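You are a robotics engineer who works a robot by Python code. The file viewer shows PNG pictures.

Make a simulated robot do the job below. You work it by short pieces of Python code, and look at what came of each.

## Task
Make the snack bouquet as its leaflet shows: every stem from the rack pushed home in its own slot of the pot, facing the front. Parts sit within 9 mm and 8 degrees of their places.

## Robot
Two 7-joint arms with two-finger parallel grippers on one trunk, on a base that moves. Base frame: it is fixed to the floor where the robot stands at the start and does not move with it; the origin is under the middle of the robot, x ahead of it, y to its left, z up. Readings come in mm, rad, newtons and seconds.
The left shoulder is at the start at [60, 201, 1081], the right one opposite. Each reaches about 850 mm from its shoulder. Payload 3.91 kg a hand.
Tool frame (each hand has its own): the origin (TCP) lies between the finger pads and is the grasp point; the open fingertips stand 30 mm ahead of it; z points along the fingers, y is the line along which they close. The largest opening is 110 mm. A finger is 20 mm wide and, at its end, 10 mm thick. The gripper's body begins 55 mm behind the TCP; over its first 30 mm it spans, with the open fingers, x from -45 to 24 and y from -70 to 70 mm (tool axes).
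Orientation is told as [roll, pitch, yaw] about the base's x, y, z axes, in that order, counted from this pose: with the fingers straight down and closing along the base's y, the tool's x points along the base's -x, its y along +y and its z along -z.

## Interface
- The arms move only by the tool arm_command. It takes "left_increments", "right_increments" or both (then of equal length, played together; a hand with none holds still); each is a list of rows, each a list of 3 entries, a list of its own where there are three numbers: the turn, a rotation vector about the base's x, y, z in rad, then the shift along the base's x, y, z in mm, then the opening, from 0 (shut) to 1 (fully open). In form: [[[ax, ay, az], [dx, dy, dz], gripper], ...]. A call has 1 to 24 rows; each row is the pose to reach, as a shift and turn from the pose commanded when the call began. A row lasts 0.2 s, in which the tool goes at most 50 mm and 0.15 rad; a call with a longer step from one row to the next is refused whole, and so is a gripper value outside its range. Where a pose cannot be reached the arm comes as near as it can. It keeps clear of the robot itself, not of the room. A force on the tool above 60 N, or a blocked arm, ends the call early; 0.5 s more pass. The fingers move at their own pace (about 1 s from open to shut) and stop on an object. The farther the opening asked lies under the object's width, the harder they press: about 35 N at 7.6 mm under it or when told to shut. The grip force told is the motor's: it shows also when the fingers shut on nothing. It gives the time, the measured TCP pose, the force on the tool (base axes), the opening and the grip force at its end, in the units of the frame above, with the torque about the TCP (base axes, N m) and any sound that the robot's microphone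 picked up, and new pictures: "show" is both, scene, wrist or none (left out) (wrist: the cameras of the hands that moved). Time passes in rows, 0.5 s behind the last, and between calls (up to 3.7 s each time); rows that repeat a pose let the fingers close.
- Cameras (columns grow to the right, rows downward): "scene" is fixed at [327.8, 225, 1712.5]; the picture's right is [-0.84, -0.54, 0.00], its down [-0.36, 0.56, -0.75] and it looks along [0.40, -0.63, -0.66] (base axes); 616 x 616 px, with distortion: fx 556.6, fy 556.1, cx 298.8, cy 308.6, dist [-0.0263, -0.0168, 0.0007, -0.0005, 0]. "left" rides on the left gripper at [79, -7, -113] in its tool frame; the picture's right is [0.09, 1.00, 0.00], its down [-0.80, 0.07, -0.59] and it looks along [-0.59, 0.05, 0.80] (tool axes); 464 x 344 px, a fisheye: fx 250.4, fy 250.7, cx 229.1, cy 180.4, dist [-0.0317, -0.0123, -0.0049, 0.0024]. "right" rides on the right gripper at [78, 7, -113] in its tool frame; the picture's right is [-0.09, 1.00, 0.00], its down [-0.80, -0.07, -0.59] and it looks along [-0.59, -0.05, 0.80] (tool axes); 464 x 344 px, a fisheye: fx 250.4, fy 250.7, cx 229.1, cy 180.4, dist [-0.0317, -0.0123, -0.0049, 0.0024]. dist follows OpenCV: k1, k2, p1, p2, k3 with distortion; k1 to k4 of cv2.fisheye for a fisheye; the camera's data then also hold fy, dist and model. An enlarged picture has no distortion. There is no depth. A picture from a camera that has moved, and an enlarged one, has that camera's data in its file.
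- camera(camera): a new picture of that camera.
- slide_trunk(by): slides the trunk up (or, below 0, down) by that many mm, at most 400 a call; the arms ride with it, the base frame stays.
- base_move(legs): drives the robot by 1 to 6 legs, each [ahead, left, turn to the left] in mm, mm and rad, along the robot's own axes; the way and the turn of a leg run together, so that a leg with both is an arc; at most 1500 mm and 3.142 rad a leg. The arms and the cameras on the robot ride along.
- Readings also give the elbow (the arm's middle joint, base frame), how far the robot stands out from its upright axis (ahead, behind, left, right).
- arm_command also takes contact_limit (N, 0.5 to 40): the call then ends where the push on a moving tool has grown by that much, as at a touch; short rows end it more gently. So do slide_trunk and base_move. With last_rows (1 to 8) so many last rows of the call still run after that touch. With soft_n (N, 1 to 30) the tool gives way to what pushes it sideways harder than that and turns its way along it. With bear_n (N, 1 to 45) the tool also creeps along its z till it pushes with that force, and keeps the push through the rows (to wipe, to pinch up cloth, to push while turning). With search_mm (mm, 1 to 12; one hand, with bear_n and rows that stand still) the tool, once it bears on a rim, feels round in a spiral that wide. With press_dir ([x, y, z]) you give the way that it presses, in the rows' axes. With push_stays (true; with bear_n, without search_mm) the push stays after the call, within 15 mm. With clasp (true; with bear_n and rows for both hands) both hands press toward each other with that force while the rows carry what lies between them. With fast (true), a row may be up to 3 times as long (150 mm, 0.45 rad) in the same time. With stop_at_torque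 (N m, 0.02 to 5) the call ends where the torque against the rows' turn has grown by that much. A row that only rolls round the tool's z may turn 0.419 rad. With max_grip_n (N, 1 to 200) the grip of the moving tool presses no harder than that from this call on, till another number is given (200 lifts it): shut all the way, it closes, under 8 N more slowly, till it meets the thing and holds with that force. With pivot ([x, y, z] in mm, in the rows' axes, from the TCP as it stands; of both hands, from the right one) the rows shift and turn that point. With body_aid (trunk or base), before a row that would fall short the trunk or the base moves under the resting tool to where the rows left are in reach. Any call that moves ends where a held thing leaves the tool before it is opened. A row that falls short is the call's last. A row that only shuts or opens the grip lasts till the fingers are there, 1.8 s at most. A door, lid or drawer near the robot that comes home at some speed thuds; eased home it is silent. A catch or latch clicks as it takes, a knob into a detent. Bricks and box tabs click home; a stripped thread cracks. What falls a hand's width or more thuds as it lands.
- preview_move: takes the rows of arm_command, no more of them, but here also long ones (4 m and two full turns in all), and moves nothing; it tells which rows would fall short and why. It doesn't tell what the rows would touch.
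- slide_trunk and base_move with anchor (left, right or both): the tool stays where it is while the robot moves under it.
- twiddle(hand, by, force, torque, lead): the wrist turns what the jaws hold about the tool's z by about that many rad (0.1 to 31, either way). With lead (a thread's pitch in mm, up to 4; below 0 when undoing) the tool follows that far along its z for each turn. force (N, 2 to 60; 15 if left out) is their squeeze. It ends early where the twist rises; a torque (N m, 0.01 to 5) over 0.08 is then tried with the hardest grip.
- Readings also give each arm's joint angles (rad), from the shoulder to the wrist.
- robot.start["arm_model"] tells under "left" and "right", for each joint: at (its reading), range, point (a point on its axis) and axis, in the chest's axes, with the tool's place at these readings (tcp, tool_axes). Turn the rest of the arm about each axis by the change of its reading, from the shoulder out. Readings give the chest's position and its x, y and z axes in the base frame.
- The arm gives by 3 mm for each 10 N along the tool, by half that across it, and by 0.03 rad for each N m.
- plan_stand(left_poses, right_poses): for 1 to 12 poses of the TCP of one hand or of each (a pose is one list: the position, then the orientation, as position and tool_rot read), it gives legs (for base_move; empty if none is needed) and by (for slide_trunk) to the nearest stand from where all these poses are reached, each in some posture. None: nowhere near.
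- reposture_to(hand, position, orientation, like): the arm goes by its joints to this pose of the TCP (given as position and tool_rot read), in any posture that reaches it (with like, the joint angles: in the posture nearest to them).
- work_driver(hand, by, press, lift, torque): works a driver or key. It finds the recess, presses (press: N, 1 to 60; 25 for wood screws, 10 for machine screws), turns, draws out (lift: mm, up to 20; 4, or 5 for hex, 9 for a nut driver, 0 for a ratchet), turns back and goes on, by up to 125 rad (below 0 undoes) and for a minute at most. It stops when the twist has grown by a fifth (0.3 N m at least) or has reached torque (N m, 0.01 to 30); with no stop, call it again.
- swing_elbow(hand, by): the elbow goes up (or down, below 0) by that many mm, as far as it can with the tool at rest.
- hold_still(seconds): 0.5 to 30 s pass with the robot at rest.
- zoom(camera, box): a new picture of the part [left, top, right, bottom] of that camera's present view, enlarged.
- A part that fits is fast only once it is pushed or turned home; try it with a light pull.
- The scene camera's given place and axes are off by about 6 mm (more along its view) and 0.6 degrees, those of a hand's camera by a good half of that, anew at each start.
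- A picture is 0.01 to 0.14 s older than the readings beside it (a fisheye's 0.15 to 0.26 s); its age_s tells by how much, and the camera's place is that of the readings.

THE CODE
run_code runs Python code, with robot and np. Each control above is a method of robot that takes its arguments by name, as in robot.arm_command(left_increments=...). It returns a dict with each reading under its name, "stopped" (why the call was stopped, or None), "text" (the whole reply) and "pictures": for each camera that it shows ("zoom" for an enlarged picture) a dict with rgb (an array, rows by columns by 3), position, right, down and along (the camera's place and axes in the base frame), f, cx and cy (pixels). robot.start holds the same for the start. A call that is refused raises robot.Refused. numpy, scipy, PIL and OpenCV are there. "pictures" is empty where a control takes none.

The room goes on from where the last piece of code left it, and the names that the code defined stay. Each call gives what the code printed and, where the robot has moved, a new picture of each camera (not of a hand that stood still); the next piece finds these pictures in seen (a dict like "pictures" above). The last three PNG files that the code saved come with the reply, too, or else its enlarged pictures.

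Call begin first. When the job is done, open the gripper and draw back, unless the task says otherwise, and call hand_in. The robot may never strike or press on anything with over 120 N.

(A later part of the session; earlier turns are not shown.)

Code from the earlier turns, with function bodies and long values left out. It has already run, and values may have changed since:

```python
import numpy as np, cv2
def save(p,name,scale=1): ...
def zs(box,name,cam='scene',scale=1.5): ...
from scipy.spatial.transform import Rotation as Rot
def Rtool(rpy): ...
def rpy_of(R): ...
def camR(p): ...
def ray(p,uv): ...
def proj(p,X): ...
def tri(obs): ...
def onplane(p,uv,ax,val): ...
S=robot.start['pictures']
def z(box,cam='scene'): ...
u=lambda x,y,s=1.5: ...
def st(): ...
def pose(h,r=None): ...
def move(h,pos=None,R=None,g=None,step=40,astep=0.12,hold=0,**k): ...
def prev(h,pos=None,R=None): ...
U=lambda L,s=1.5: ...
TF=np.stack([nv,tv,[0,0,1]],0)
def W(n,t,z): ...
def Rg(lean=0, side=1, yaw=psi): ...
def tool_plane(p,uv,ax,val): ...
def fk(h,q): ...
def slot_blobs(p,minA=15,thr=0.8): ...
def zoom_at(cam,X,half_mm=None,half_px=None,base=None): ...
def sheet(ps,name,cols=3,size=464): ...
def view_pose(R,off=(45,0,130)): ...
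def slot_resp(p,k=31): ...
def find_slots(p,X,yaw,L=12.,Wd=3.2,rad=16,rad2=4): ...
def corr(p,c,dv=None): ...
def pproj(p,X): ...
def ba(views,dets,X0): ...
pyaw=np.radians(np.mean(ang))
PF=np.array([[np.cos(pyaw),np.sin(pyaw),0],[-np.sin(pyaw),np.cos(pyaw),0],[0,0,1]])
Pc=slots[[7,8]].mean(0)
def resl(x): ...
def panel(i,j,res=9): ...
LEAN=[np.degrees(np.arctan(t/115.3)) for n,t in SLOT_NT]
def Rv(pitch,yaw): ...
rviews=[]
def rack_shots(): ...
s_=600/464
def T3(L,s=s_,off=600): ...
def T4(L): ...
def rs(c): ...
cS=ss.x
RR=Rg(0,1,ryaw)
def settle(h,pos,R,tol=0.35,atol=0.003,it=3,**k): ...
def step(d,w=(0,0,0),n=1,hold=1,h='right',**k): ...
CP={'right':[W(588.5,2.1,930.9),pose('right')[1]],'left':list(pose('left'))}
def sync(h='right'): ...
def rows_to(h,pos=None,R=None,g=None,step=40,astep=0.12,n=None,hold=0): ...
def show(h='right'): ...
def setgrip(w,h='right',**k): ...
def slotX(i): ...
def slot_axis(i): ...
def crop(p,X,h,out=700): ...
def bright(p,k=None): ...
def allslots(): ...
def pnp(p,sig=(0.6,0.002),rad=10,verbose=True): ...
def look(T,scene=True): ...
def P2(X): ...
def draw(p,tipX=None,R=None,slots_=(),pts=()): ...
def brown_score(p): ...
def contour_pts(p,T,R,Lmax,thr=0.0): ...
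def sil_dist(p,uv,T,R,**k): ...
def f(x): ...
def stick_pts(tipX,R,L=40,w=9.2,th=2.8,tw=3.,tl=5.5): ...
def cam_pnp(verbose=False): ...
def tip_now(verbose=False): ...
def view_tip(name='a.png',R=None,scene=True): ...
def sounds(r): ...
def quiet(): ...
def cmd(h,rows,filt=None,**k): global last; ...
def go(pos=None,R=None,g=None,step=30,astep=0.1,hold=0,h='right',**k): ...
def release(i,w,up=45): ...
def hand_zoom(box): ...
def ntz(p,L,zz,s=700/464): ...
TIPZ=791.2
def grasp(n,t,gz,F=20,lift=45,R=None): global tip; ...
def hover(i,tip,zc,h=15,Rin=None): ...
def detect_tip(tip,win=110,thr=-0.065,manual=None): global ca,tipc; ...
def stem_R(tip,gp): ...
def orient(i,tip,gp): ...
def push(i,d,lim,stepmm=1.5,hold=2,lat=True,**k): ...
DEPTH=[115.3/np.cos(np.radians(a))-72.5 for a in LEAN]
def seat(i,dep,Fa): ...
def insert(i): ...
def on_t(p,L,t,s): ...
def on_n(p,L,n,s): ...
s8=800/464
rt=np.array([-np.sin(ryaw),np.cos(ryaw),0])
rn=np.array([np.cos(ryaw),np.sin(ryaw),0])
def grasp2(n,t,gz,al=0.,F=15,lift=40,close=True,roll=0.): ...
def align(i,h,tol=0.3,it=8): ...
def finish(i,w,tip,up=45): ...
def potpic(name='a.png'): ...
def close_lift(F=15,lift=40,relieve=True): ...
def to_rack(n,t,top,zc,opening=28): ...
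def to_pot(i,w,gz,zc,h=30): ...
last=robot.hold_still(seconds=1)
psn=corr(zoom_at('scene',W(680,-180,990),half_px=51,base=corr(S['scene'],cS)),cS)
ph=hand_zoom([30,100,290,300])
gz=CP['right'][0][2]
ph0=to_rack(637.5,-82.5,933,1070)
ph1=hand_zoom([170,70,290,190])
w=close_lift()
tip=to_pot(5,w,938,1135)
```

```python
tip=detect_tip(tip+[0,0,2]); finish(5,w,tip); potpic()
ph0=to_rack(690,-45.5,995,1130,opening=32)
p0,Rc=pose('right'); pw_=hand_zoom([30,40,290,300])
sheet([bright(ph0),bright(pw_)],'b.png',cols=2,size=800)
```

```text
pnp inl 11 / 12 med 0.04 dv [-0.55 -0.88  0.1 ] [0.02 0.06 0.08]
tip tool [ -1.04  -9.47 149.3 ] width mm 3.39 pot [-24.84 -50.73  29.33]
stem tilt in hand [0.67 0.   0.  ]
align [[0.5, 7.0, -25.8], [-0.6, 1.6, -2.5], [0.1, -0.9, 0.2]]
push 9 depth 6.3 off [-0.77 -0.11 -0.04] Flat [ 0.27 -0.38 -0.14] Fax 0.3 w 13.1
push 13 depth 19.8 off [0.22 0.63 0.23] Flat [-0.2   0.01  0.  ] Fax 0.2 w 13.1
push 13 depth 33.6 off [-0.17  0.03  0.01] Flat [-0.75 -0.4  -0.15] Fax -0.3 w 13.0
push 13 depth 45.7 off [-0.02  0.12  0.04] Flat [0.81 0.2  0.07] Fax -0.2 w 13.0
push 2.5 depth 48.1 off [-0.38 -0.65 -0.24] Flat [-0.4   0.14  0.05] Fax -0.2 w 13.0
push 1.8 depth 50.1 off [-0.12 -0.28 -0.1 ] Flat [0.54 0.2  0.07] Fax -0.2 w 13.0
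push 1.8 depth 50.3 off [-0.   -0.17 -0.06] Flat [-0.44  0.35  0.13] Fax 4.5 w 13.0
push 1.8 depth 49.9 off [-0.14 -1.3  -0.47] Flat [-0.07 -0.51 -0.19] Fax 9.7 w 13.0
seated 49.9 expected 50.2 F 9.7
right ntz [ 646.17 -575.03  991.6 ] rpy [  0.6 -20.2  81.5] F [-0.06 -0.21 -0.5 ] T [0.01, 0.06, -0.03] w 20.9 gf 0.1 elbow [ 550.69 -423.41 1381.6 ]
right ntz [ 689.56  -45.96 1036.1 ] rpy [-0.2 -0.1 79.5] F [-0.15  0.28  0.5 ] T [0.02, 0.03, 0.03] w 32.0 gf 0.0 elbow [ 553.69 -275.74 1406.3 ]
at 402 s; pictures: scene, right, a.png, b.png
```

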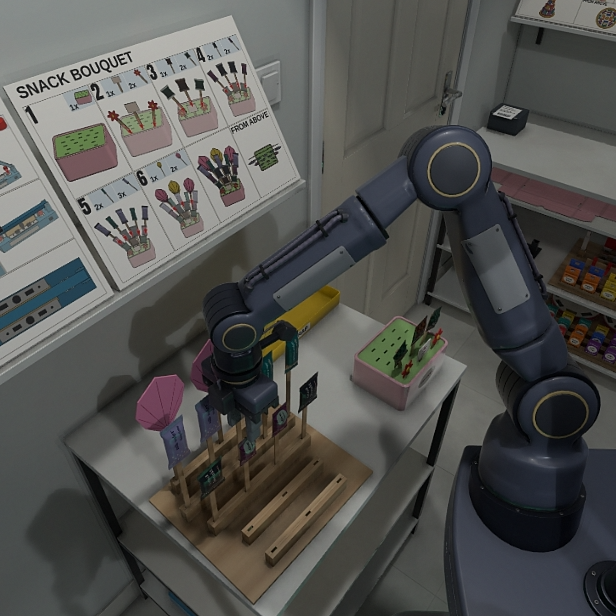

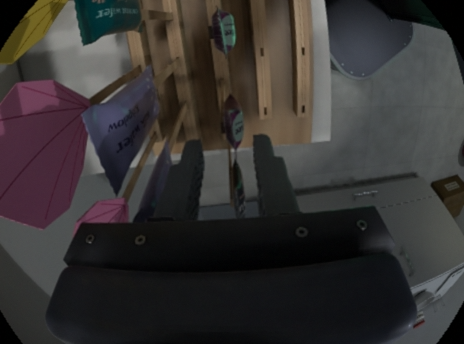

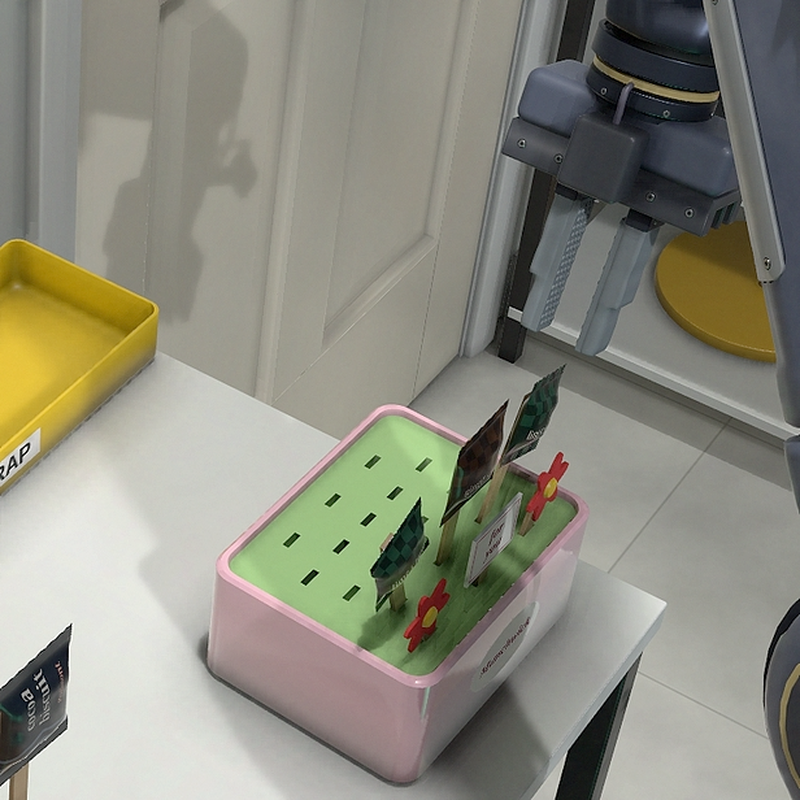

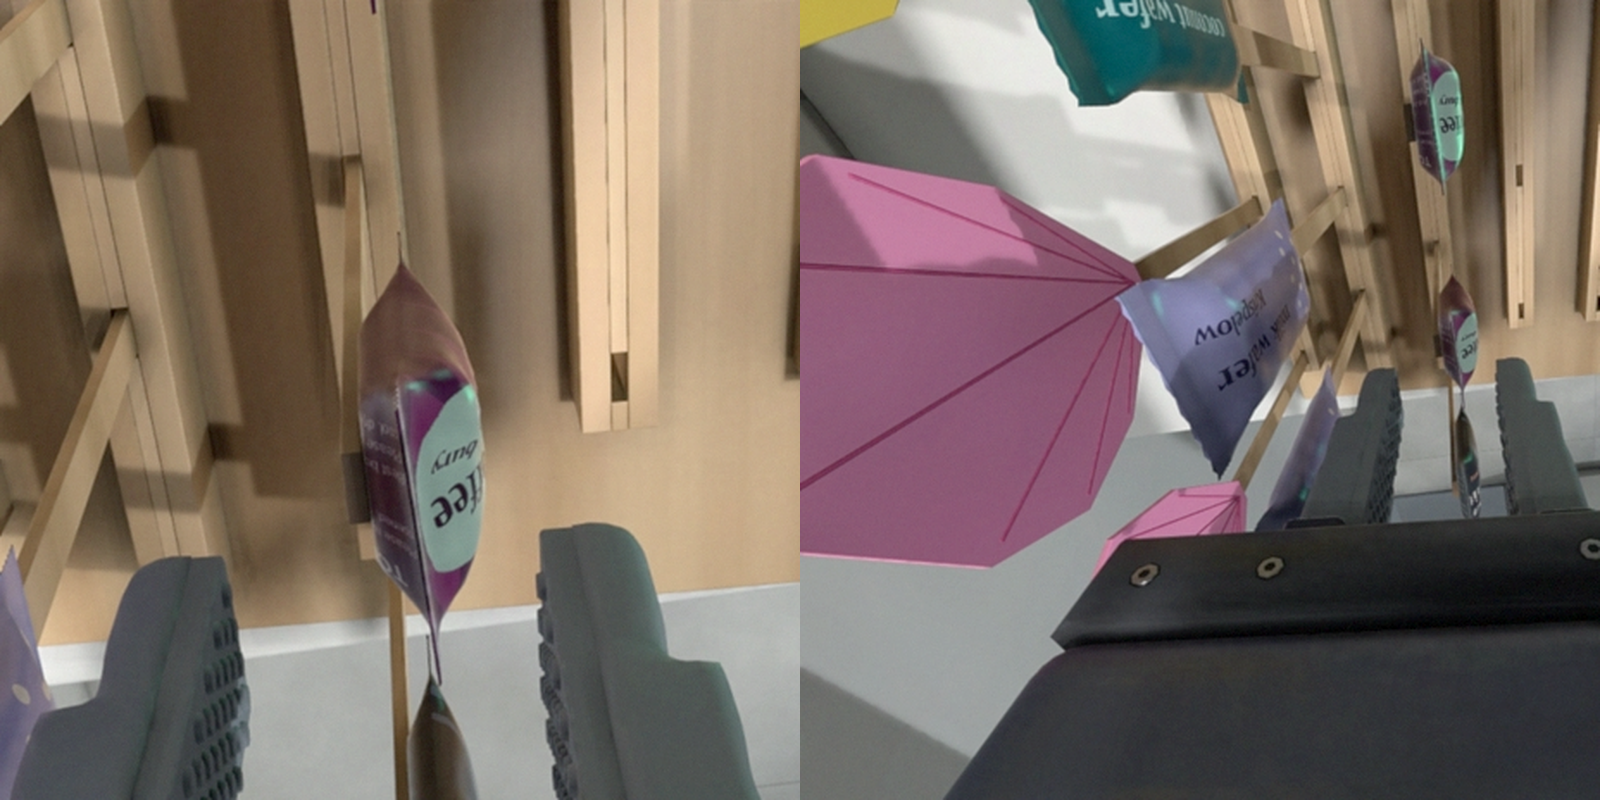

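```python
print('stick top',on_t(ph0,[(343,488),(362,488)],-45.5,s8),'front bulge',on_t(ph0,[(486,470)],-45.5,s8))
print('top crimp',ntz(ph0,[(398,377),(441,683)],993,s8),'bottom',on_t(ph0,[(399,232)],-63.5,s8),'foot',ntz(ph0,[(342,157),(361,156)],822,s8))
for nm,uv in (('v3 top R',(1115-800,297)),('v3 top L',(1220-800,479))):
    print(nm,ntz(pw_,[uv],1071,s8),ntz(pw_,[uv],1074,s8))
X,e=tri([(pw_,u(315,297,s8)),(rviews[0][1],u(367,412,s_)),(rviews[1][1],u(264,418,s_)),(rviews[2][1],u(183,433,s_))]); print(TF@X,e)
X,e=tri([(pw_,u(420,479,s8)),(rviews[1][1],u(325,419,s_)),(rviews[2][1],u(234,425,s_))]); print(TF@X,e)
X,e=tri([(pw_,u(281,105,s8)),(rviews[0][1],u(333,393,s_)),(rviews[1][1],u(227,410,s_))]); print('teal',TF@X,e)
X,e=tri([(ph0,u(441,683,s8)),(rviews[0][1],u(487,293,s_)),(rviews[1][1],u(370,265,s_)),(rviews[2][1],u(248,273,s_))]); print('purple',TF@X,e)
```

```text
stick top [[697.17 -45.5  975.57]
 [694.7  -45.5  976.11]] front bulge [[678.7  -45.5  974.11]]
top crimp [[687.89 -65.86 993.  ]
 [686.48 -25.77 993.  ]] bottom [[688.4  -63.5  928.26]] foot [[702.36 -50.63 822.  ]
 [698.36 -50.43 822.  ]]
v3 top R [[ 743.29 -103.26 1071.  ]] [[ 741.01 -104.07 1074.  ]]
v3 top L [[ 741.24  -60.72 1071.  ]] [[ 739.04  -63.08 1074.  ]]
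[ 743.02 -105.18 1069.8 ] [2.2, 1.3, 0.9, 1.3]
[ 739.49  -62.69 1074.23] [0.6, 0.5, 0.3]
teal [ 741.76 -131.37 1059.46] [1.0, 1.2, 1.3]
purple [687.35 -28.11 995.35] [1.2, 1.3, 0.9, 0.9]
at 402 s; pictures: none, as the robot has not moved
```

```python
def grasp3(n,t,zf,al,opening=34,start=45):
    """n: centre of head + stick (camera reading) at the fingertips' height zf; al: hand's pitch toward the robot"""
    Q=Rot.from_rotvec(-rt*np.radians(al)).as_matrix(); R=Q@RR; ax=Q[:,2]
    G=W(n-1,t,zf+4)+ax*26
    go(G+ax*start,R,g=opening/110,hold=3,step=5,astep=0.04,contact_limit=3); go(G+ax*14,R,step=3,contact_limit=3); go(G,R,step=1.5,contact_limit=2.5,hold=3); show()
    return G[2]
def close_lift(F=15,lift=40,relieve=True,lean=1.0,F0=None):
    setgrip(0,max_grip_n=F0 or F); cmd('right',rows_to('right',hold=2),filt=0); Fm=np.array(last['right_mean force']); print('closed',last['right_width'],last['right_finger_force'],'meanF',TF@Fm)
    if relieve and abs(Fm@rn)>1.2:
        cmd('right',rows_to('right',CP['right'][0]+rn*np.clip(0.4*(Fm@rn),-1.5,1.5),hold=3),filt=0); print('relieved',TF@last['right_mean force'])
    go(CP['right'][0]+(np.array([0,0,1.])-rn*np.tan(np.radians(lean)))*lift,step=2.5,contact_limit=8,hold=2); show()
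    if F0: setgrip(0,max_grip_n=F); print('regrip',last['right_width'],last['right_finger_force'])
    return last['right_width']
gz=grasp3(688.2,-46,965,7)
ph1=hand_zoom([30,60,290,320]); psn=corr(zoom_at('scene',W(720,-46,1050),half_px=51,base=corr(S['scene'],cS)),cS)
sheet([bright(ph1),bright(psn)],'b.png',cols=2,size=700)
```

```text
right ntz [684.71 -46.1  995.3 ] rpy [-6.9  0.1 79.5] F [-0.53  0.11  0.2 ] T [0.0, -0.01, 0.01] w 34.0 gf 0.1 elbow [ 555.02 -259.06 1404.7 ]
at 409 s; pictures: scene, right, b.png
```

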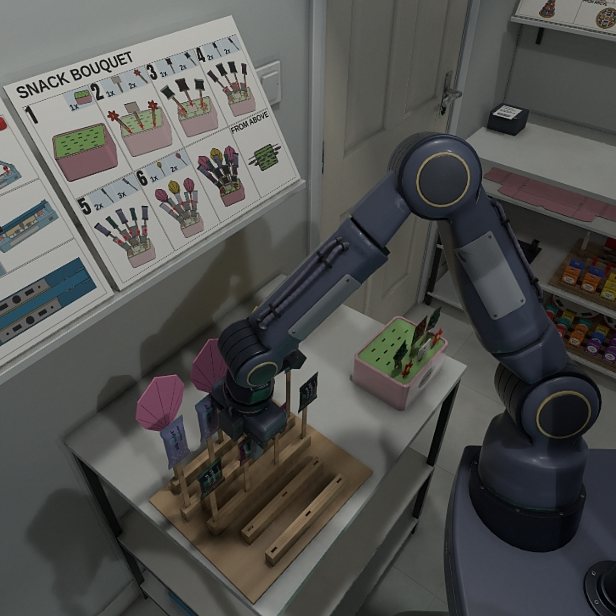

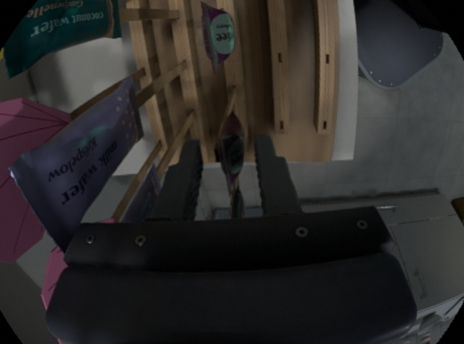

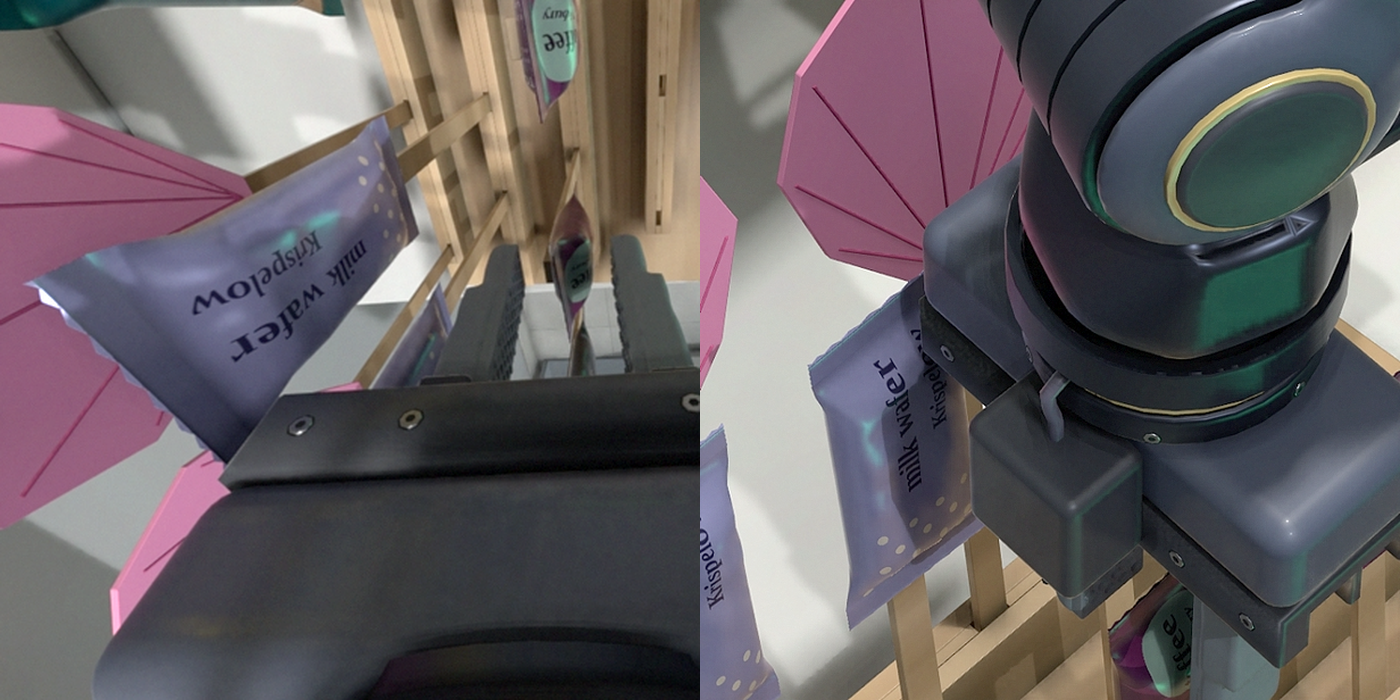

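```python
w=close_lift(F=15,F0=8,lift=42,lean=1.5)
ph1=hand_zoom([170,50,290,170]); sheet([bright(ph1)],'b.png',cols=1,size=700)
# kinds: length, head height, head width, head thickness
KIND={'card':(93,35,46,2.5),'flower':(101,40,40,5),'green':(142,55,45,11.5),'brown':(147,55,50,11.5),'purple':(204,66,38,16),'black':(207,72,51,13),'violet':(281,101,43,14),'teal':(268,85,35,13),'fan':(313,130,92,3)}
RACK={'p1':('purple',700,-46),'p2':('purple',699.5,-121.5),'k1':('black',700.5,29.5),'k2':('black',699,-197),'v1':('violet',754.5,45),'v2':('violet',754,-19.5),'v3':('violet',753.5,-84),'t1':('teal',753,-148.5),'t2':('teal',752.5,-213),'f1':('fan',808,22),'f2':('fan',807,-84.5),'f3':('fan',806.5,-190)}
POT={0:'flower',1:'card',2:'flower',3:'green',4:'brown',5:'green'}
def stem_boxes(kind):   # stem frame: origin at tip, x to the back, y to the left, z up the stick
    L,hh,hw,ht=KIND[kind]; B=[((-1.5,-4.8,0),(1.5,4.8,L-15))]
    if kind=='fan': B+=[((-4.5,-46,L-75),(-1.5,46,L-35)),((-4.5,-36,L-100),(-1.5,36,L-15)),((-4.5,-18,L-hh),(-1.5,18,L))]
    else: B+=[((-1.5-ht,-hw/2,L-hh),(-1.5,hw/2,L))]
    return B
def standing():
    o=[]
    for k,(kind,n,t) in RACK.items():
        Q=Rot.from_rotvec(-rt*np.radians(1.2 if kind!='fan' else 0.5)).as_matrix()@np.stack([rn,rt,[0,0,1]],1); o+=[(k,W(n,t,TIPZ),Q,b) for b in stem_boxes(kind)]
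    for i,kind in POT.items():
        a=slot_axis(i); Q=np.stack([PF[0],np.cross(a,PF[0]),a],1); o+=[('pot%d'%i,slotX(i)-a*DEPTH[i],Q,b) for b in stem_boxes(kind)]
    o.append(('pot',Pc,PF.T,((-69,-89,-80),(69,89,6)))); o.append(('rails',W(700,-83,790),np.stack([rn,rt,[0,0,1]],1),((-120,-150,0),(120,150,34))))
    return o
def box_pts(lo,hi,s=7):
    ax=[np.linspace(a,b,max(2,int((b-a)/s)+2)) for a,b in zip(lo,hi)]; g=np.stack(np.meshgrid(*ax,indexing='ij'),-1); m=np.ones(g.shape[:3],bool); m[1:-1,1:-1,1:-1]=False; return g[m]
def hand_pts(w,kind=None,tip=None):
    h=w/2; B=[((-10,h,0),(10,h+11,30)),((-10,-h-11,0),(10,-h,30)),((-11,h,-58),(11,h+17,0)),((-11,-h-17,-58),(11,-h,0)),((-24,-56,-110),(24,56,-58)),((-46,-22,-100),(-24,22,-55)),((60,-15,-135),(100,30,-95))]
    P=[box_pts(*b) for b in B]
    if kind:
        M=np.array([[0,-1,0],[-1,0,0],[0,0,-1.]]); P+=[box_pts(*b,s=5)@M.T+tip for b in stem_boxes(kind)]
    return np.concatenate(P)
def clearance(path,P,skip=()):
    obs=[o for o in standing() if o[0] not in skip]; out=[]
    for (p0,R0_),(p1,R1) in zip(path[:-1],path[1:]):
        w_=Rot.from_matrix(R1@R0_.T).as_rotvec(); N=int(max(np.linalg.norm(p1-p0)/6,np.linalg.norm(w_)/0.02,1))+1; best=(1e9,None)
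        for s in np.linspace(0,1,N+1):
            X=P@(Rot.from_rotvec(w_*s).as_matrix()@R0_).T+p0+(p1-p0)*s
            for nm,o,Q,(lo,hi) in obs:
                Y=(X-o)@Q; d=np.linalg.norm(np.maximum(0,np.maximum(np.array(lo)-Y,Y-np.array(hi))),axis=1).min()
                if d<best[0]: best=(round(float(d),1),nm)
        out.append(best)
    return out
def plan_carry(i,kind,tip,n_rack,h=28,back=30,tdog=-285,ztip=893):
    """waypoints of the tip: up, forward of the rack's row, along it, behind the pot's row, along it, into the row"""
    p,R=CP['right']; T0=TF@(p+R@tip); Rp=Rg(LEAN[i],1,pyaw); H=slotX(i)+slot_axis(i)*h; Hb=H+PF[0]*back; nb=(TF@Hb)[0]
    wp=[(W(n_rack-4,T0[1],ztip),RR),(W(n_rack-32,T0[1],ztip),RR),(W(n_rack-32,tdog,ztip),RR),(W(nb-3,tdog,ztip),RR),(np.r_[Hb[:2],max(Hb[2],ztip)],Rp),(H,Rp)]
    return [(T-R_@tip,R_) for T,R_ in wp]
RACK.pop('p1'); tip=np.array([0,-2.3-(w/2-1),gz-TIPZ+0.5]); print(tip)
path=plan_carry(6,'purple',tip,700); print([ (TF@p).round().tolist() for p,_ in path]); print(clearance([tuple(CP['right'])]+path,hand_pts(w,'purple',tip)))
```

```text
closed 18.1 7.5 meanF [-0.25  0.35  0.26]
right ntz [ 683.81  -46.77 1036.1 ] rpy [-7.   0.  79.5] F [-0.61  0.6   0.1 ] T [0.01, -0.02, 0.01] w 17.5 gf 6.1 elbow [ 539.66 -276.79 1417.2 ]
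regrip 17.1 11.9
[  0.    -9.85 204.11]
[[686.0, -47.0, 1097.0], [658.0, -47.0, 1097.0], [658.0, -285.0, 1097.0], [688.0, -285.0, 1097.0], [690.0, -336.0, 1079.0], [660.0, -337.0, 1072.0]]
[(11.1, 'rails'), (26.8, 'v2'), (8.1, 'p2'), (50.2, 't2'), (22.9, 'pot'), (17.6, 'pot')]
at 417 s; pictures: scene, right, b.png
```

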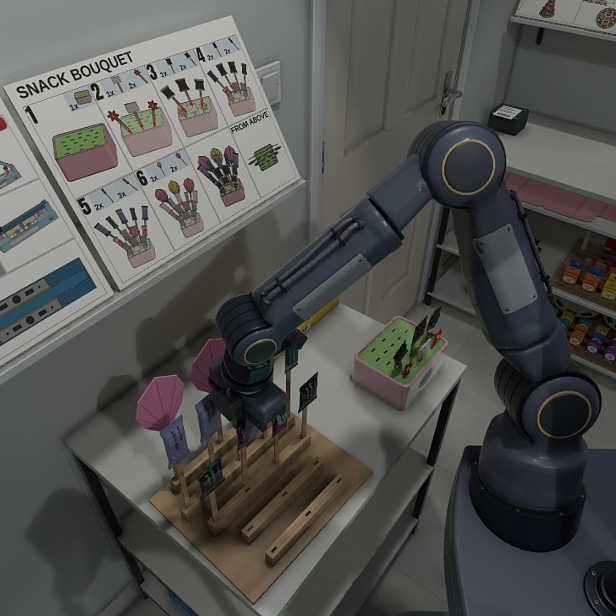

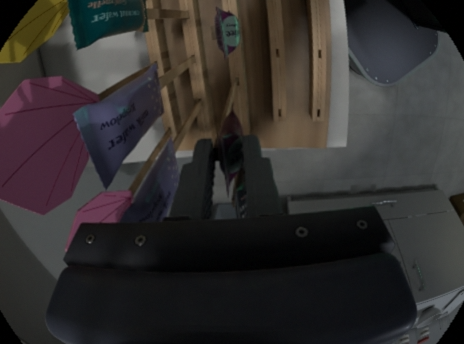

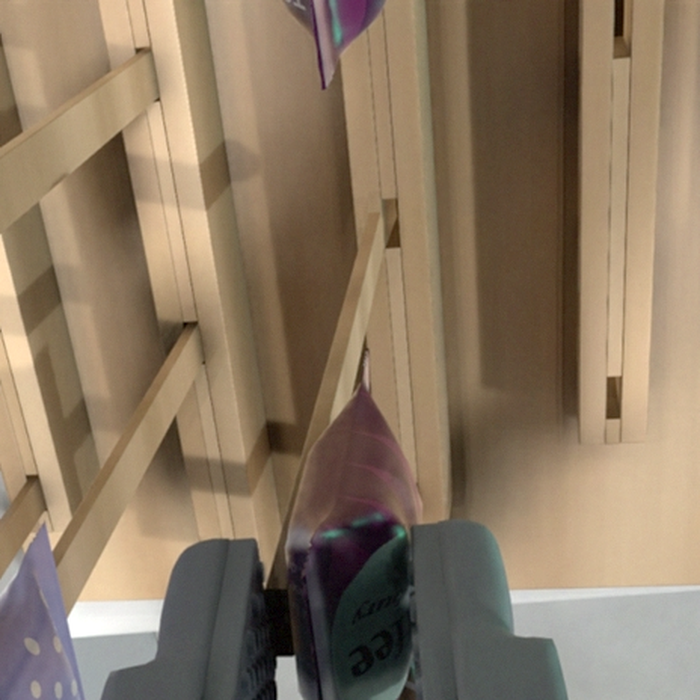

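```python
def tip_from_px(p,uv,L):
    p0,Rc=pose('right'); d=ray(p,[uv])[0]@Rc; o=(p['position']-p0)@Rc; X=o+d*(L-o[2])/d[2]; return X-[2.3,0,0]
tip=tip_from_px(ph1,u(376,212,700/464),tip[2]); print(tip)
last=robot.hold_still(seconds=5); ph2=hand_zoom([170,50,290,170]); sheet([bright(ph1),bright(ph2)],'b.png',cols=2,size=700); show()
def hand_pts(w,kind=None,tip=None,Rs=np.eye(3)):
    h=w/2; B=[((-10,h,0),(10,h+11,30)),((-10,-h-11,0),(10,-h,30)),((-11,h,-58),(11,h+17,0)),((-11,-h-17,-58),(11,-h,0)),((-24,-56,-110),(24,56,-58)),((-46,-22,-100),(-24,22,-55)),((60,-15,-135),(100,30,-95))]
    P=[box_pts(*b) for b in B]
    if kind:
        M=Rs@np.array([[0,-1,0],[-1,0,0],[0,0,-1.]]); P+=[box_pts(*b,s=5)@M.T+tip for b in stem_boxes(kind)]
    return np.concatenate(P)
def plan_carry(i,kind,tip,n_rack,Rs=np.eye(3),h=28,back=30,tdog=-285,ztip=893,fwd=38):
    p,R=CP['right']; T0=TF@(p+R@tip); Rp=Rg(LEAN[i],1,pyaw)@Rs.T; R_=RR@Rs.T; H=slotX(i)+slot_axis(i)*h; Hb=H+PF[0]*back; nb=(TF@Hb)[0]
    wp=[(W(n_rack-4,T0[1],ztip),R_),(W(n_rack-fwd,T0[1],ztip),R_),(W(n_rack-fwd,tdog,ztip),R_),(W(nb-3,tdog,ztip),R_),(np.r_[Hb[:2],max(Hb[2],ztip)],Rp),(H,Rp)]
    return [(T-Q@tip,Q) for T,Q in wp]
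Rs=stem_R(tip,np.array([tip[0],-1-(w/2-1),24])); print(np.degrees(Rot.from_matrix(Rs).as_rotvec()))
path=plan_carry(6,'purple',tip,700,Rs); print(clearance([tuple(CP['right'])]+path,hand_pts(w,'purple',tip,Rs)))
```

```text
[  1.38   5.49 204.11]
right ntz [ 683.09  -46.69 1035.3 ] rpy [-6.8  0.1 79.5] F [ 0.31  0.56 -0.1 ] T [0.02, 0.0, 0.01] w 16.7 gf 13.9 elbow [ 539.66 -276.79 1417.2 ]
[-4.46  0.    0.  ]
[(9.3, 'rails'), (25.0, 'v2'), (14.1, 'p2'), (49.8, 't2'), (22.9, 'pot'), (17.6, 'pot')]
at 422 s; pictures: scene, b.png
```

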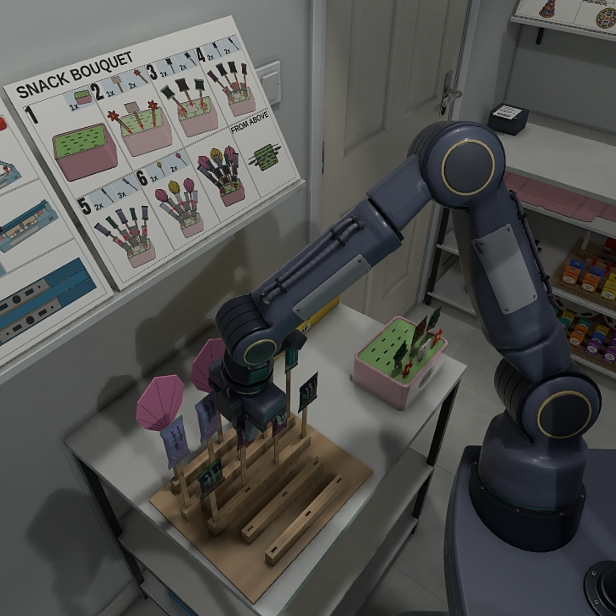

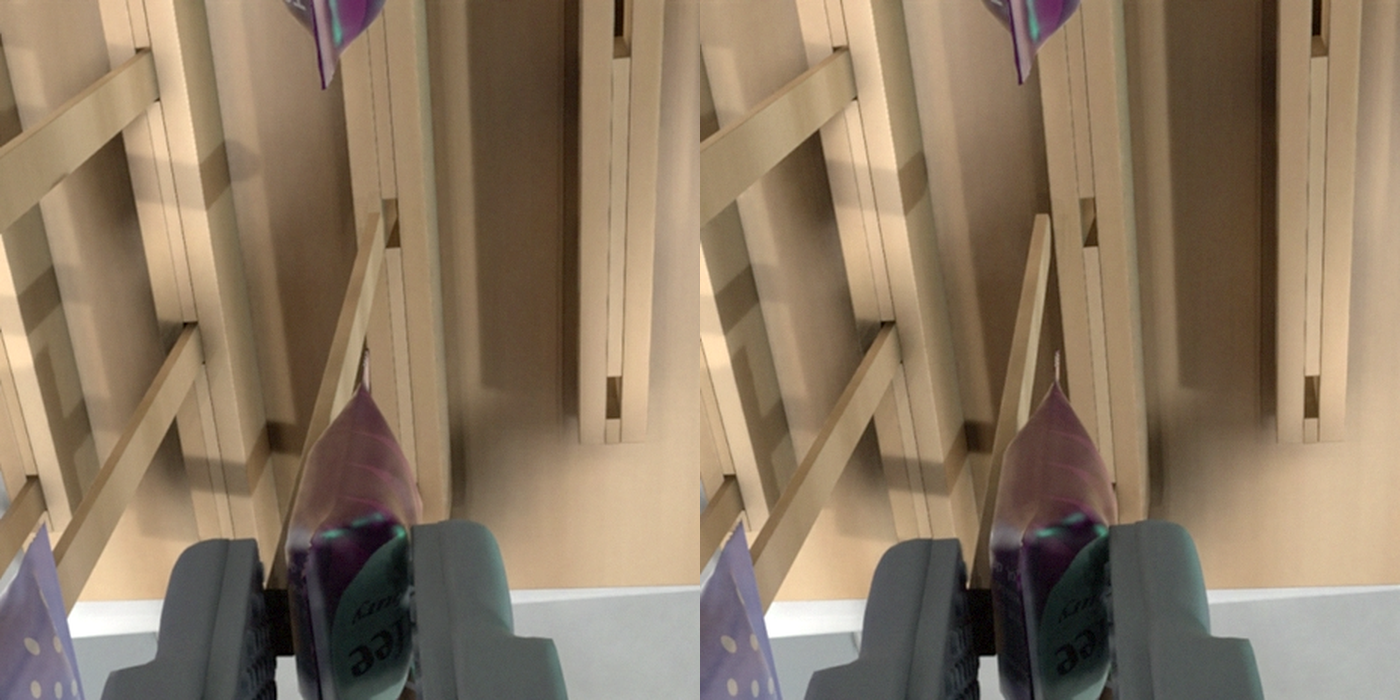

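```python
ims=[]
for k in range(3):
    last=robot.hold_still(seconds=6); ims.append(bright(hand_zoom([190,60,270,140]))); show()
sheet(ims,'b.png',cols=3,size=464)
```

```text
right ntz [ 683.09  -46.69 1035.3 ] rpy [-6.8  0.1 79.5] F [-0.26 -0.25  0.2 ] T [-0.02, 0.0, -0.02] w 16.7 gf 13.3 elbow [ 539.66 -276.79 1417.2 ]
right ntz [ 683.09  -46.69 1035.3 ] rpy [-6.8  0.1 79.5] F [ 0.   0.  -0.6] T [0.02, -0.01, -0.02] w 16.7 gf 13.5 elbow [ 539.66 -276.79 1417.2 ]
right ntz [ 683.09  -46.69 1035.3 ] rpy [-6.8  0.1 79.5] F [-0.22  0.67  0.  ] T [0.01, 0.0, 0.01] w 16.7 gf 13.5 elbow [ 539.66 -276.79 1417.2 ]
at 440 s; pictures: scene, b.png
```

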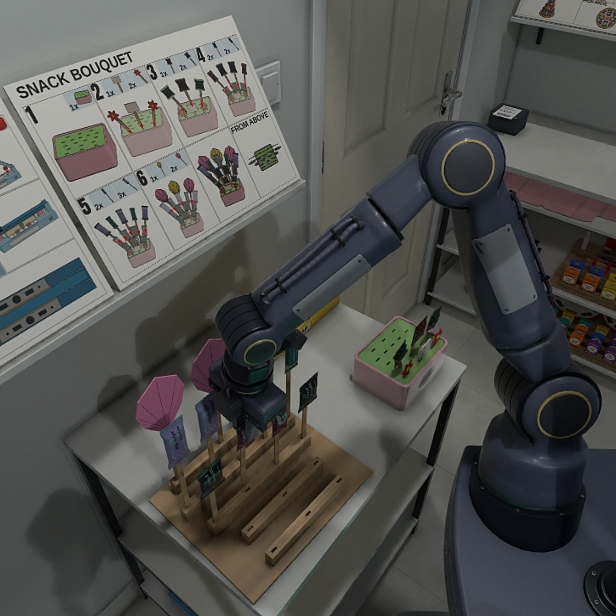

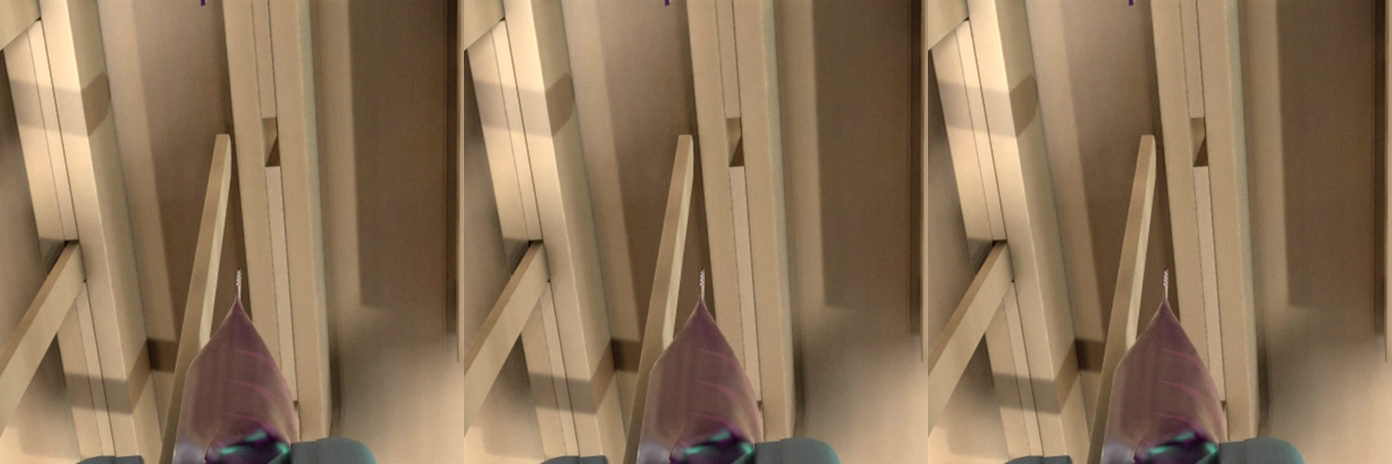

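```python
def gp_of(tip,w): return np.array([tip[0],-1.8-(w/2-1),22])
def carry(i,kind,n_rack,tip,w,minc=6,**k):
    Rs=stem_R(tip,gp_of(tip,w)); path=plan_carry(i,kind,tip,n_rack,Rs,**k); c=clearance([tuple(CP['right'])]+path,hand_pts(w,kind,tip,Rs)); print(c)
    if min(x[0] for x in c)<minc: raise RuntimeError('clearance')
    for j,(p,R) in enumerate(path):
        go(p,R,step=14 if j<5 else 5,astep=0.05,hold=2 if j<5 else 4,**({'contact_limit':3} if j==5 else {}))
    show(); tip=detect_tip(tip); view_tip(R=CP['right'][1]@Rs); return tip
w=last['right_width']; tip=tip_from_px(hand_zoom([190,60,270,140]),(222,135),tip[2]); print(tip)
tip=carry(6,'purple',700,tip,w)
```

```text
[  0.64  -3.88 204.11]
[(10.4, 'rails'), (26.1, 'v2'), (14.1, 'p2'), (50.2, 't2'), (22.9, 'pot'), (17.6, 'pot')]
right ntz [ 659.72 -337.47 1072.5 ] rpy [-1.7 23.8 81.6] F [-0.13  0.18  0.5 ] T [0.0, -0.01, 0.03] w 16.6 gf 13.0 elbow [ 439.3  -385.98 1449.8 ]
pnp inl 11 / 12 med 0.07 dv [-0.18 -0.05  0.31] [-0.17  0.27 -0.1 ]
tip tool [  1.19  -4.76 204.11] width mm 3.0 pot [-0.03 60.62 26.94]
pnp inl 11 / 12 med 0.07 dv [-0.19 -0.07  0.26] [-0.17  0.27 -0.09]
at 452 s; pictures: scene, right, a.png
```

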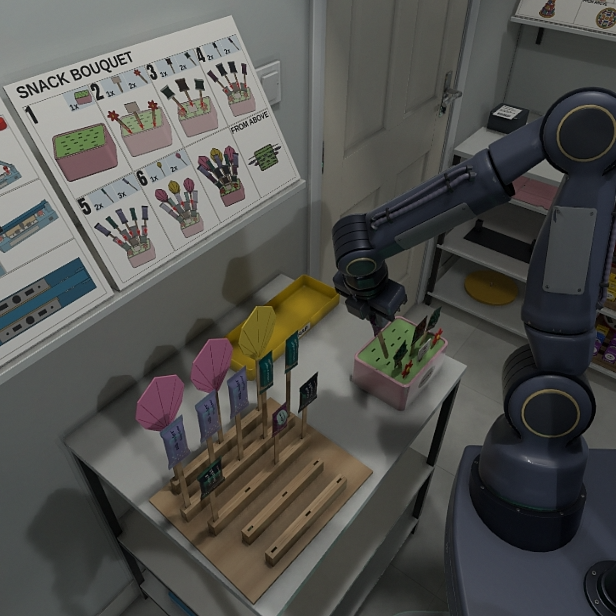

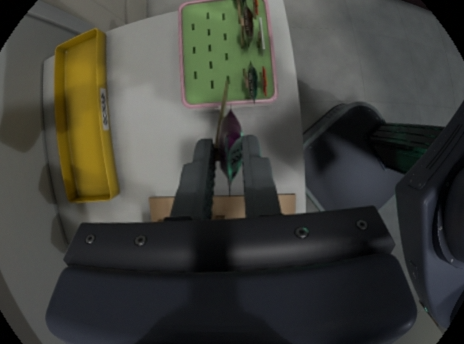

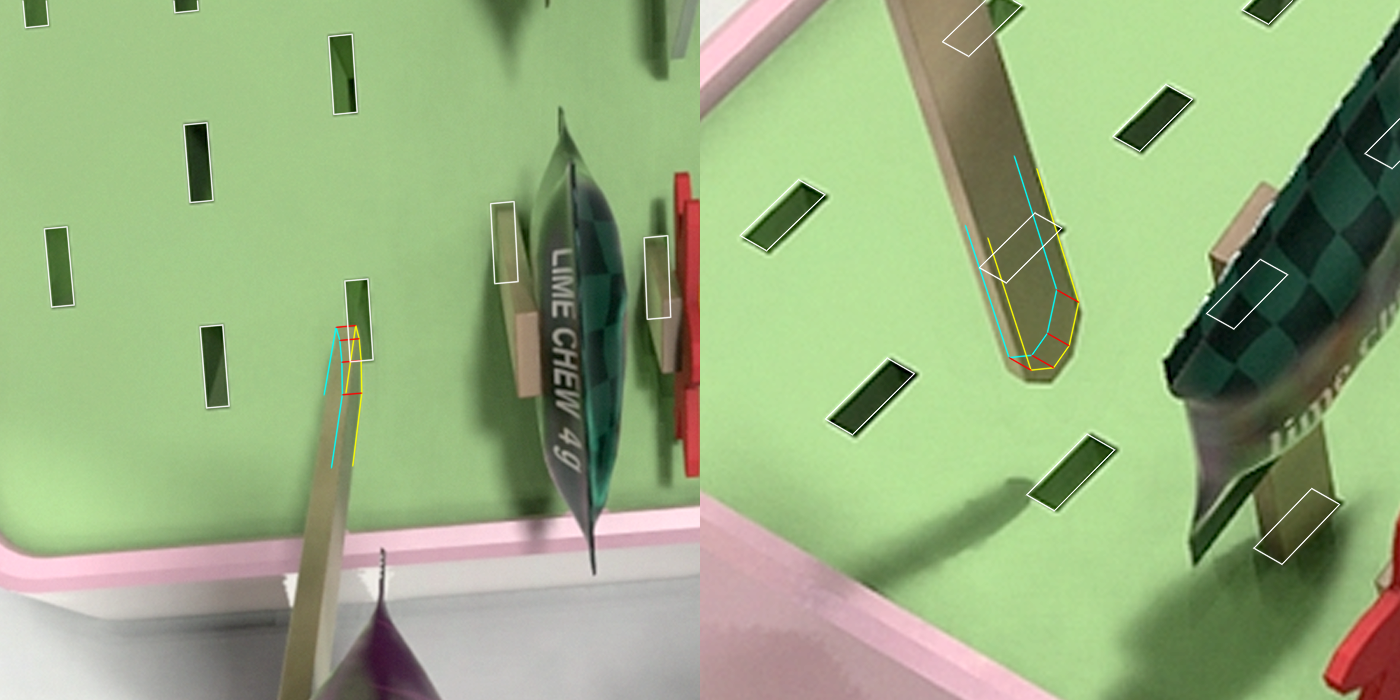

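```python
def finish(i,w,tip,up=45,dz=0):
    tip=detect_tip(tip+[0,0,dz]); orient(i,tip,gp_of(tip,w))
    e=slotX(i)+slot_axis(i)*10-tip_now(); go(CP['right'][0]+e,step=3,hold=3,contact_limit=3,filt=0)
    t2=detect_tip(tip)
    if np.linalg.norm(t2-tip)>2.5: raise RuntimeError('tip moved')
    insert(i); release(i,w+8,up=up); POT[i]=held; show()
held='purple'; finish(6,w,tip,dz=1.5); potpic()
ph0=to_rack(690,-197,998,1130,opening=32); sheet([bright(ph0)],'b.png',cols=1,size=800)
```

```text
pnp inl 11 / 12 med 0.07 dv [-0.19 -0.07  0.24] [-0.17  0.26 -0.1 ]
tip tool [  0.71  -4.83 205.61] width mm 3.23 pot [ 0.08 60.43 25.31]
stem tilt in hand [-1.35  0.    0.  ]
pnp inl 11 / 12 med 0.07 dv [-0.18 -0.33 -0.18] [-0.36  0.19 -0.01]
tip tool [ -0.45  -4.36 205.61] width mm 2.9 pot [-0.4  55.99  7.55]
align [[0.4, -3.3, -4.8], [-0.7, -1.0, -0.8], [-0.8, -1.0, -0.8], [-0.0, -0.1, -0.1]]
push 9 depth 6.0 off [-0.13 -1.45  0.65] Flat [ 0.11 -0.29  0.13] Fax 0.1 w 16.6
push 13 depth 18.5 off [-1.26  0.83 -0.37] Flat [ 0.08  0.38 -0.17] Fax -0.1 w 16.6
push 13 depth 31.1 off [-0.05 -0.65  0.29] Flat [-0.46 -0.08  0.03] Fax 0.2 w 16.6
push 13 depth 45.1 off [ 0.43  0.7  -0.31] Flat [-0.39  0.19 -0.08] Fax -0.2 w 16.6
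push 6.7 depth 51.2 off [-0.18  0.45 -0.2 ] Flat [ 0.38  0.42 -0.19] Fax 1.2 w 16.6
push 1.8 depth 53.4 off [-0.74 -0.35  0.16] Flat [-0.68  0.14 -0.06] Fax 0.0 w 16.8
push 1.8 depth 54.0 off [-0.64  0.2  -0.09] Flat [-0.13  0.2  -0.09] Fax 3.3 w 16.8
push 1.8 depth 54.0 off [-0.49  0.41 -0.18] Flat [ 0.22  0.26 -0.12] Fax 4.7 w 16.8
push 1.8 depth 54.3 off [-0.39  1.46 -0.65] Flat [-0.11  0.13 -0.06] Fax 12.1 w 16.8
seated 54.3 expected 53.8 F 12.1
right ntz [ 659.45 -352.64 1035.9 ] rpy [-1.3 23.9 81.2] F [0.2  1.15 0.2 ] T [0.01, 0.0, 0.04] w 24.8 gf 0.0 elbow [ 461.58 -374.13 1446.2 ]
right ntz [ 688.75 -196.89 1041.7 ] rpy [ 0.   0.2 79.9] F [-0.44 -0.38 -0.4 ] T [-0.01, 0.0, -0.01] w 31.8 gf 0.1 elbow [ 496.7  -350.47 1439.1 ]
at 488 s; pictures: scene, right, a.png, b.png
```

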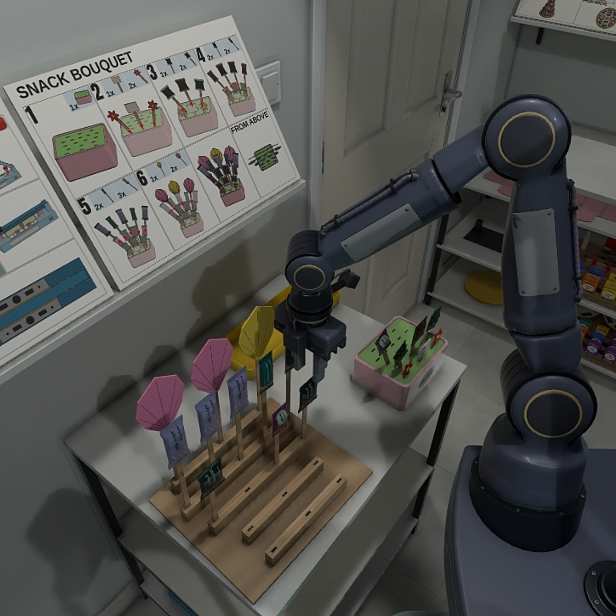

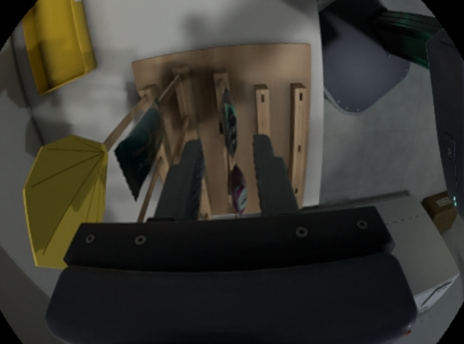

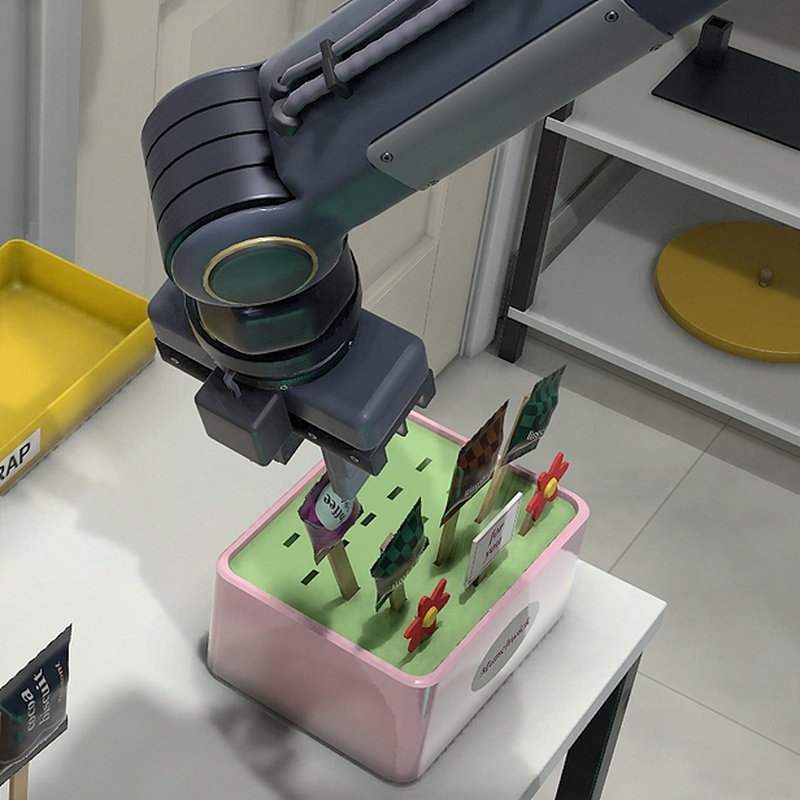

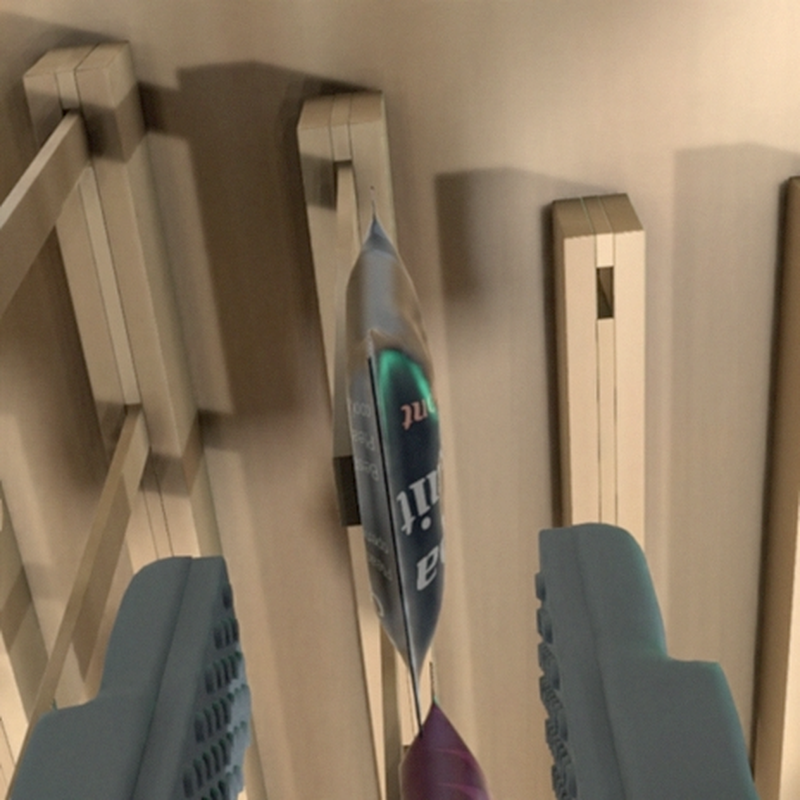

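```python
foot=ntz(ph0,[(343,161)],822,s8)[0]; tt=foot[1]+4.8; print('foot',foot)
a=on_t(ph0,[(337,491),(356,491)],tt,s8); b=on_t(ph0,[(448,480)],tt,s8); print(a,b)
nc=0.5*(a[0,0]+b[0,0]); print(nc,tt)
gz=grasp3(nc+0.3,tt,a[0,2]-13,3.5,opening=30)
ph1=hand_zoom([30,60,290,320]); sheet([bright(ph1)],'b.png',cols=1,size=700)
```

```text
foot [ 701.11 -200.41  822.  ]
[[ 697.16 -195.61  979.3 ]
 [ 694.67 -195.61  979.81]] [[ 682.75 -195.61  978.92]]
689.9564203933121 -195.61112772699227
STOPPED: stopped in row 10 (right hand): the force on the tool changed by as much as was asked; the commanded pose now lies on the row's line, as far along as the tool got
Traceback (most recent call last):
  File "code67", line 5, in <module>
    gz=grasp3(nc+0.3,tt,a[0,2]-13,3.5,opening=30)
  File "code61", line 6, in grasp3
    go(G+ax*start,R,g=opening/110,hold=3,step=5,astep=0.04,contact_limit=3); go(G+ax*14,R,step=3,contact_limit=3); go(G,R,step=1.5,contact_limit=2.5,hold=3); show()
                                                                                                                   ~~^^^^^^^^^^^^^^^^^^^^^^^^^^^^^^^^^^^^^^^
  File "code41", line 24, in go
    if r['stopped']: raise RuntimeError(r['stopped'])
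                     ^^^^^^^^^^^^^^^^^^^^^^^^^^^^^^^^
RuntimeError: stopped in row 10 (right hand): the force on the tool changed by as much as was asked; the commanded pose now lies on the row's line, as far along as the tool got
at 495 s; pictures: scene, right
```

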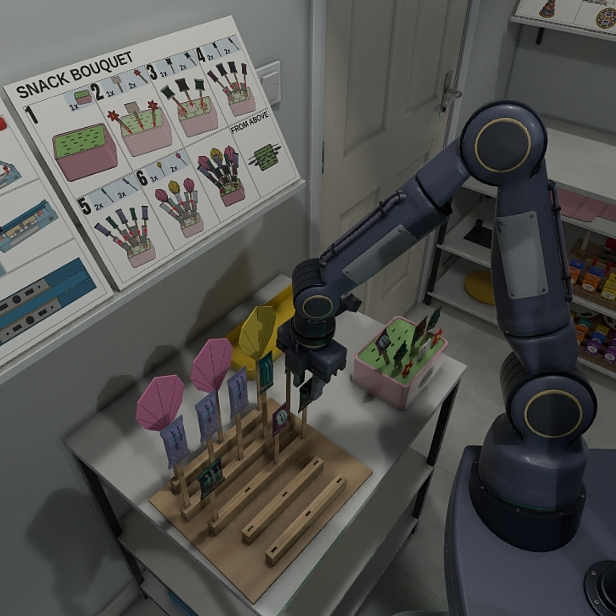

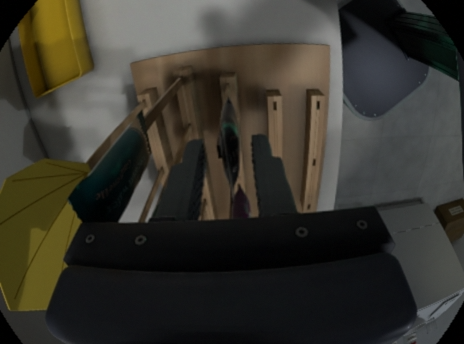

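```python
show(); sync(); go(CP['right'][0]+[0,0,1.0],hold=3); print(TF@last['right_mean force']); show(); gz=CP['right'][0][2]
assert np.linalg.norm(last['right_mean force'])<1.2
w=close_lift(F=15,lift=42,lean=1.5); last=robot.hold_still(seconds=5); w=last['right_width']
ph1=hand_zoom([190,60,270,140]); sheet([bright(ph1)],'b.png',cols=1,size=464); show()
```

```text
right ntz [ 689.3  -195.37  999.3 ] rpy [-3.3  0.  79.3] F [0.38 0.17 0.  ] T [0.05, -0.01, 0.03] w 29.7 gf 0.0 elbow [ 512.57 -336.81 1428.5 ]
[0.05 0.19 0.19]
right ntz [ 686.98 -194.87 1000.2 ] rpy [-3.3  0.  79.3] F [ 1.33 -0.07 -0.6 ] T [0.0, -0.02, 0.0] w 29.7 gf 0.1 elbow [ 511.23 -338.98 1430.2 ]
closed 12.2 12.8 meanF [0.99 0.2  0.15]
right ntz [ 686.97 -195.99 1042.2 ] rpy [-3.4  0.  79.5] F [ 0.08  0.12 -0.1 ] T [-0.01, 0.01, 0.0] w 12.2 gf 12.8 elbow [ 488.24 -357.75 1441.7 ]
right ntz [ 687.07 -195.97 1042.2 ] rpy [-3.4  0.  79.5] F [-1.08 -0.19 -0.4 ] T [0.0, -0.03, -0.06] w 12.2 gf 12.3 elbow [ 488.24 -357.75 1441.7 ]
at 507 s; pictures: scene, right, b.png
```

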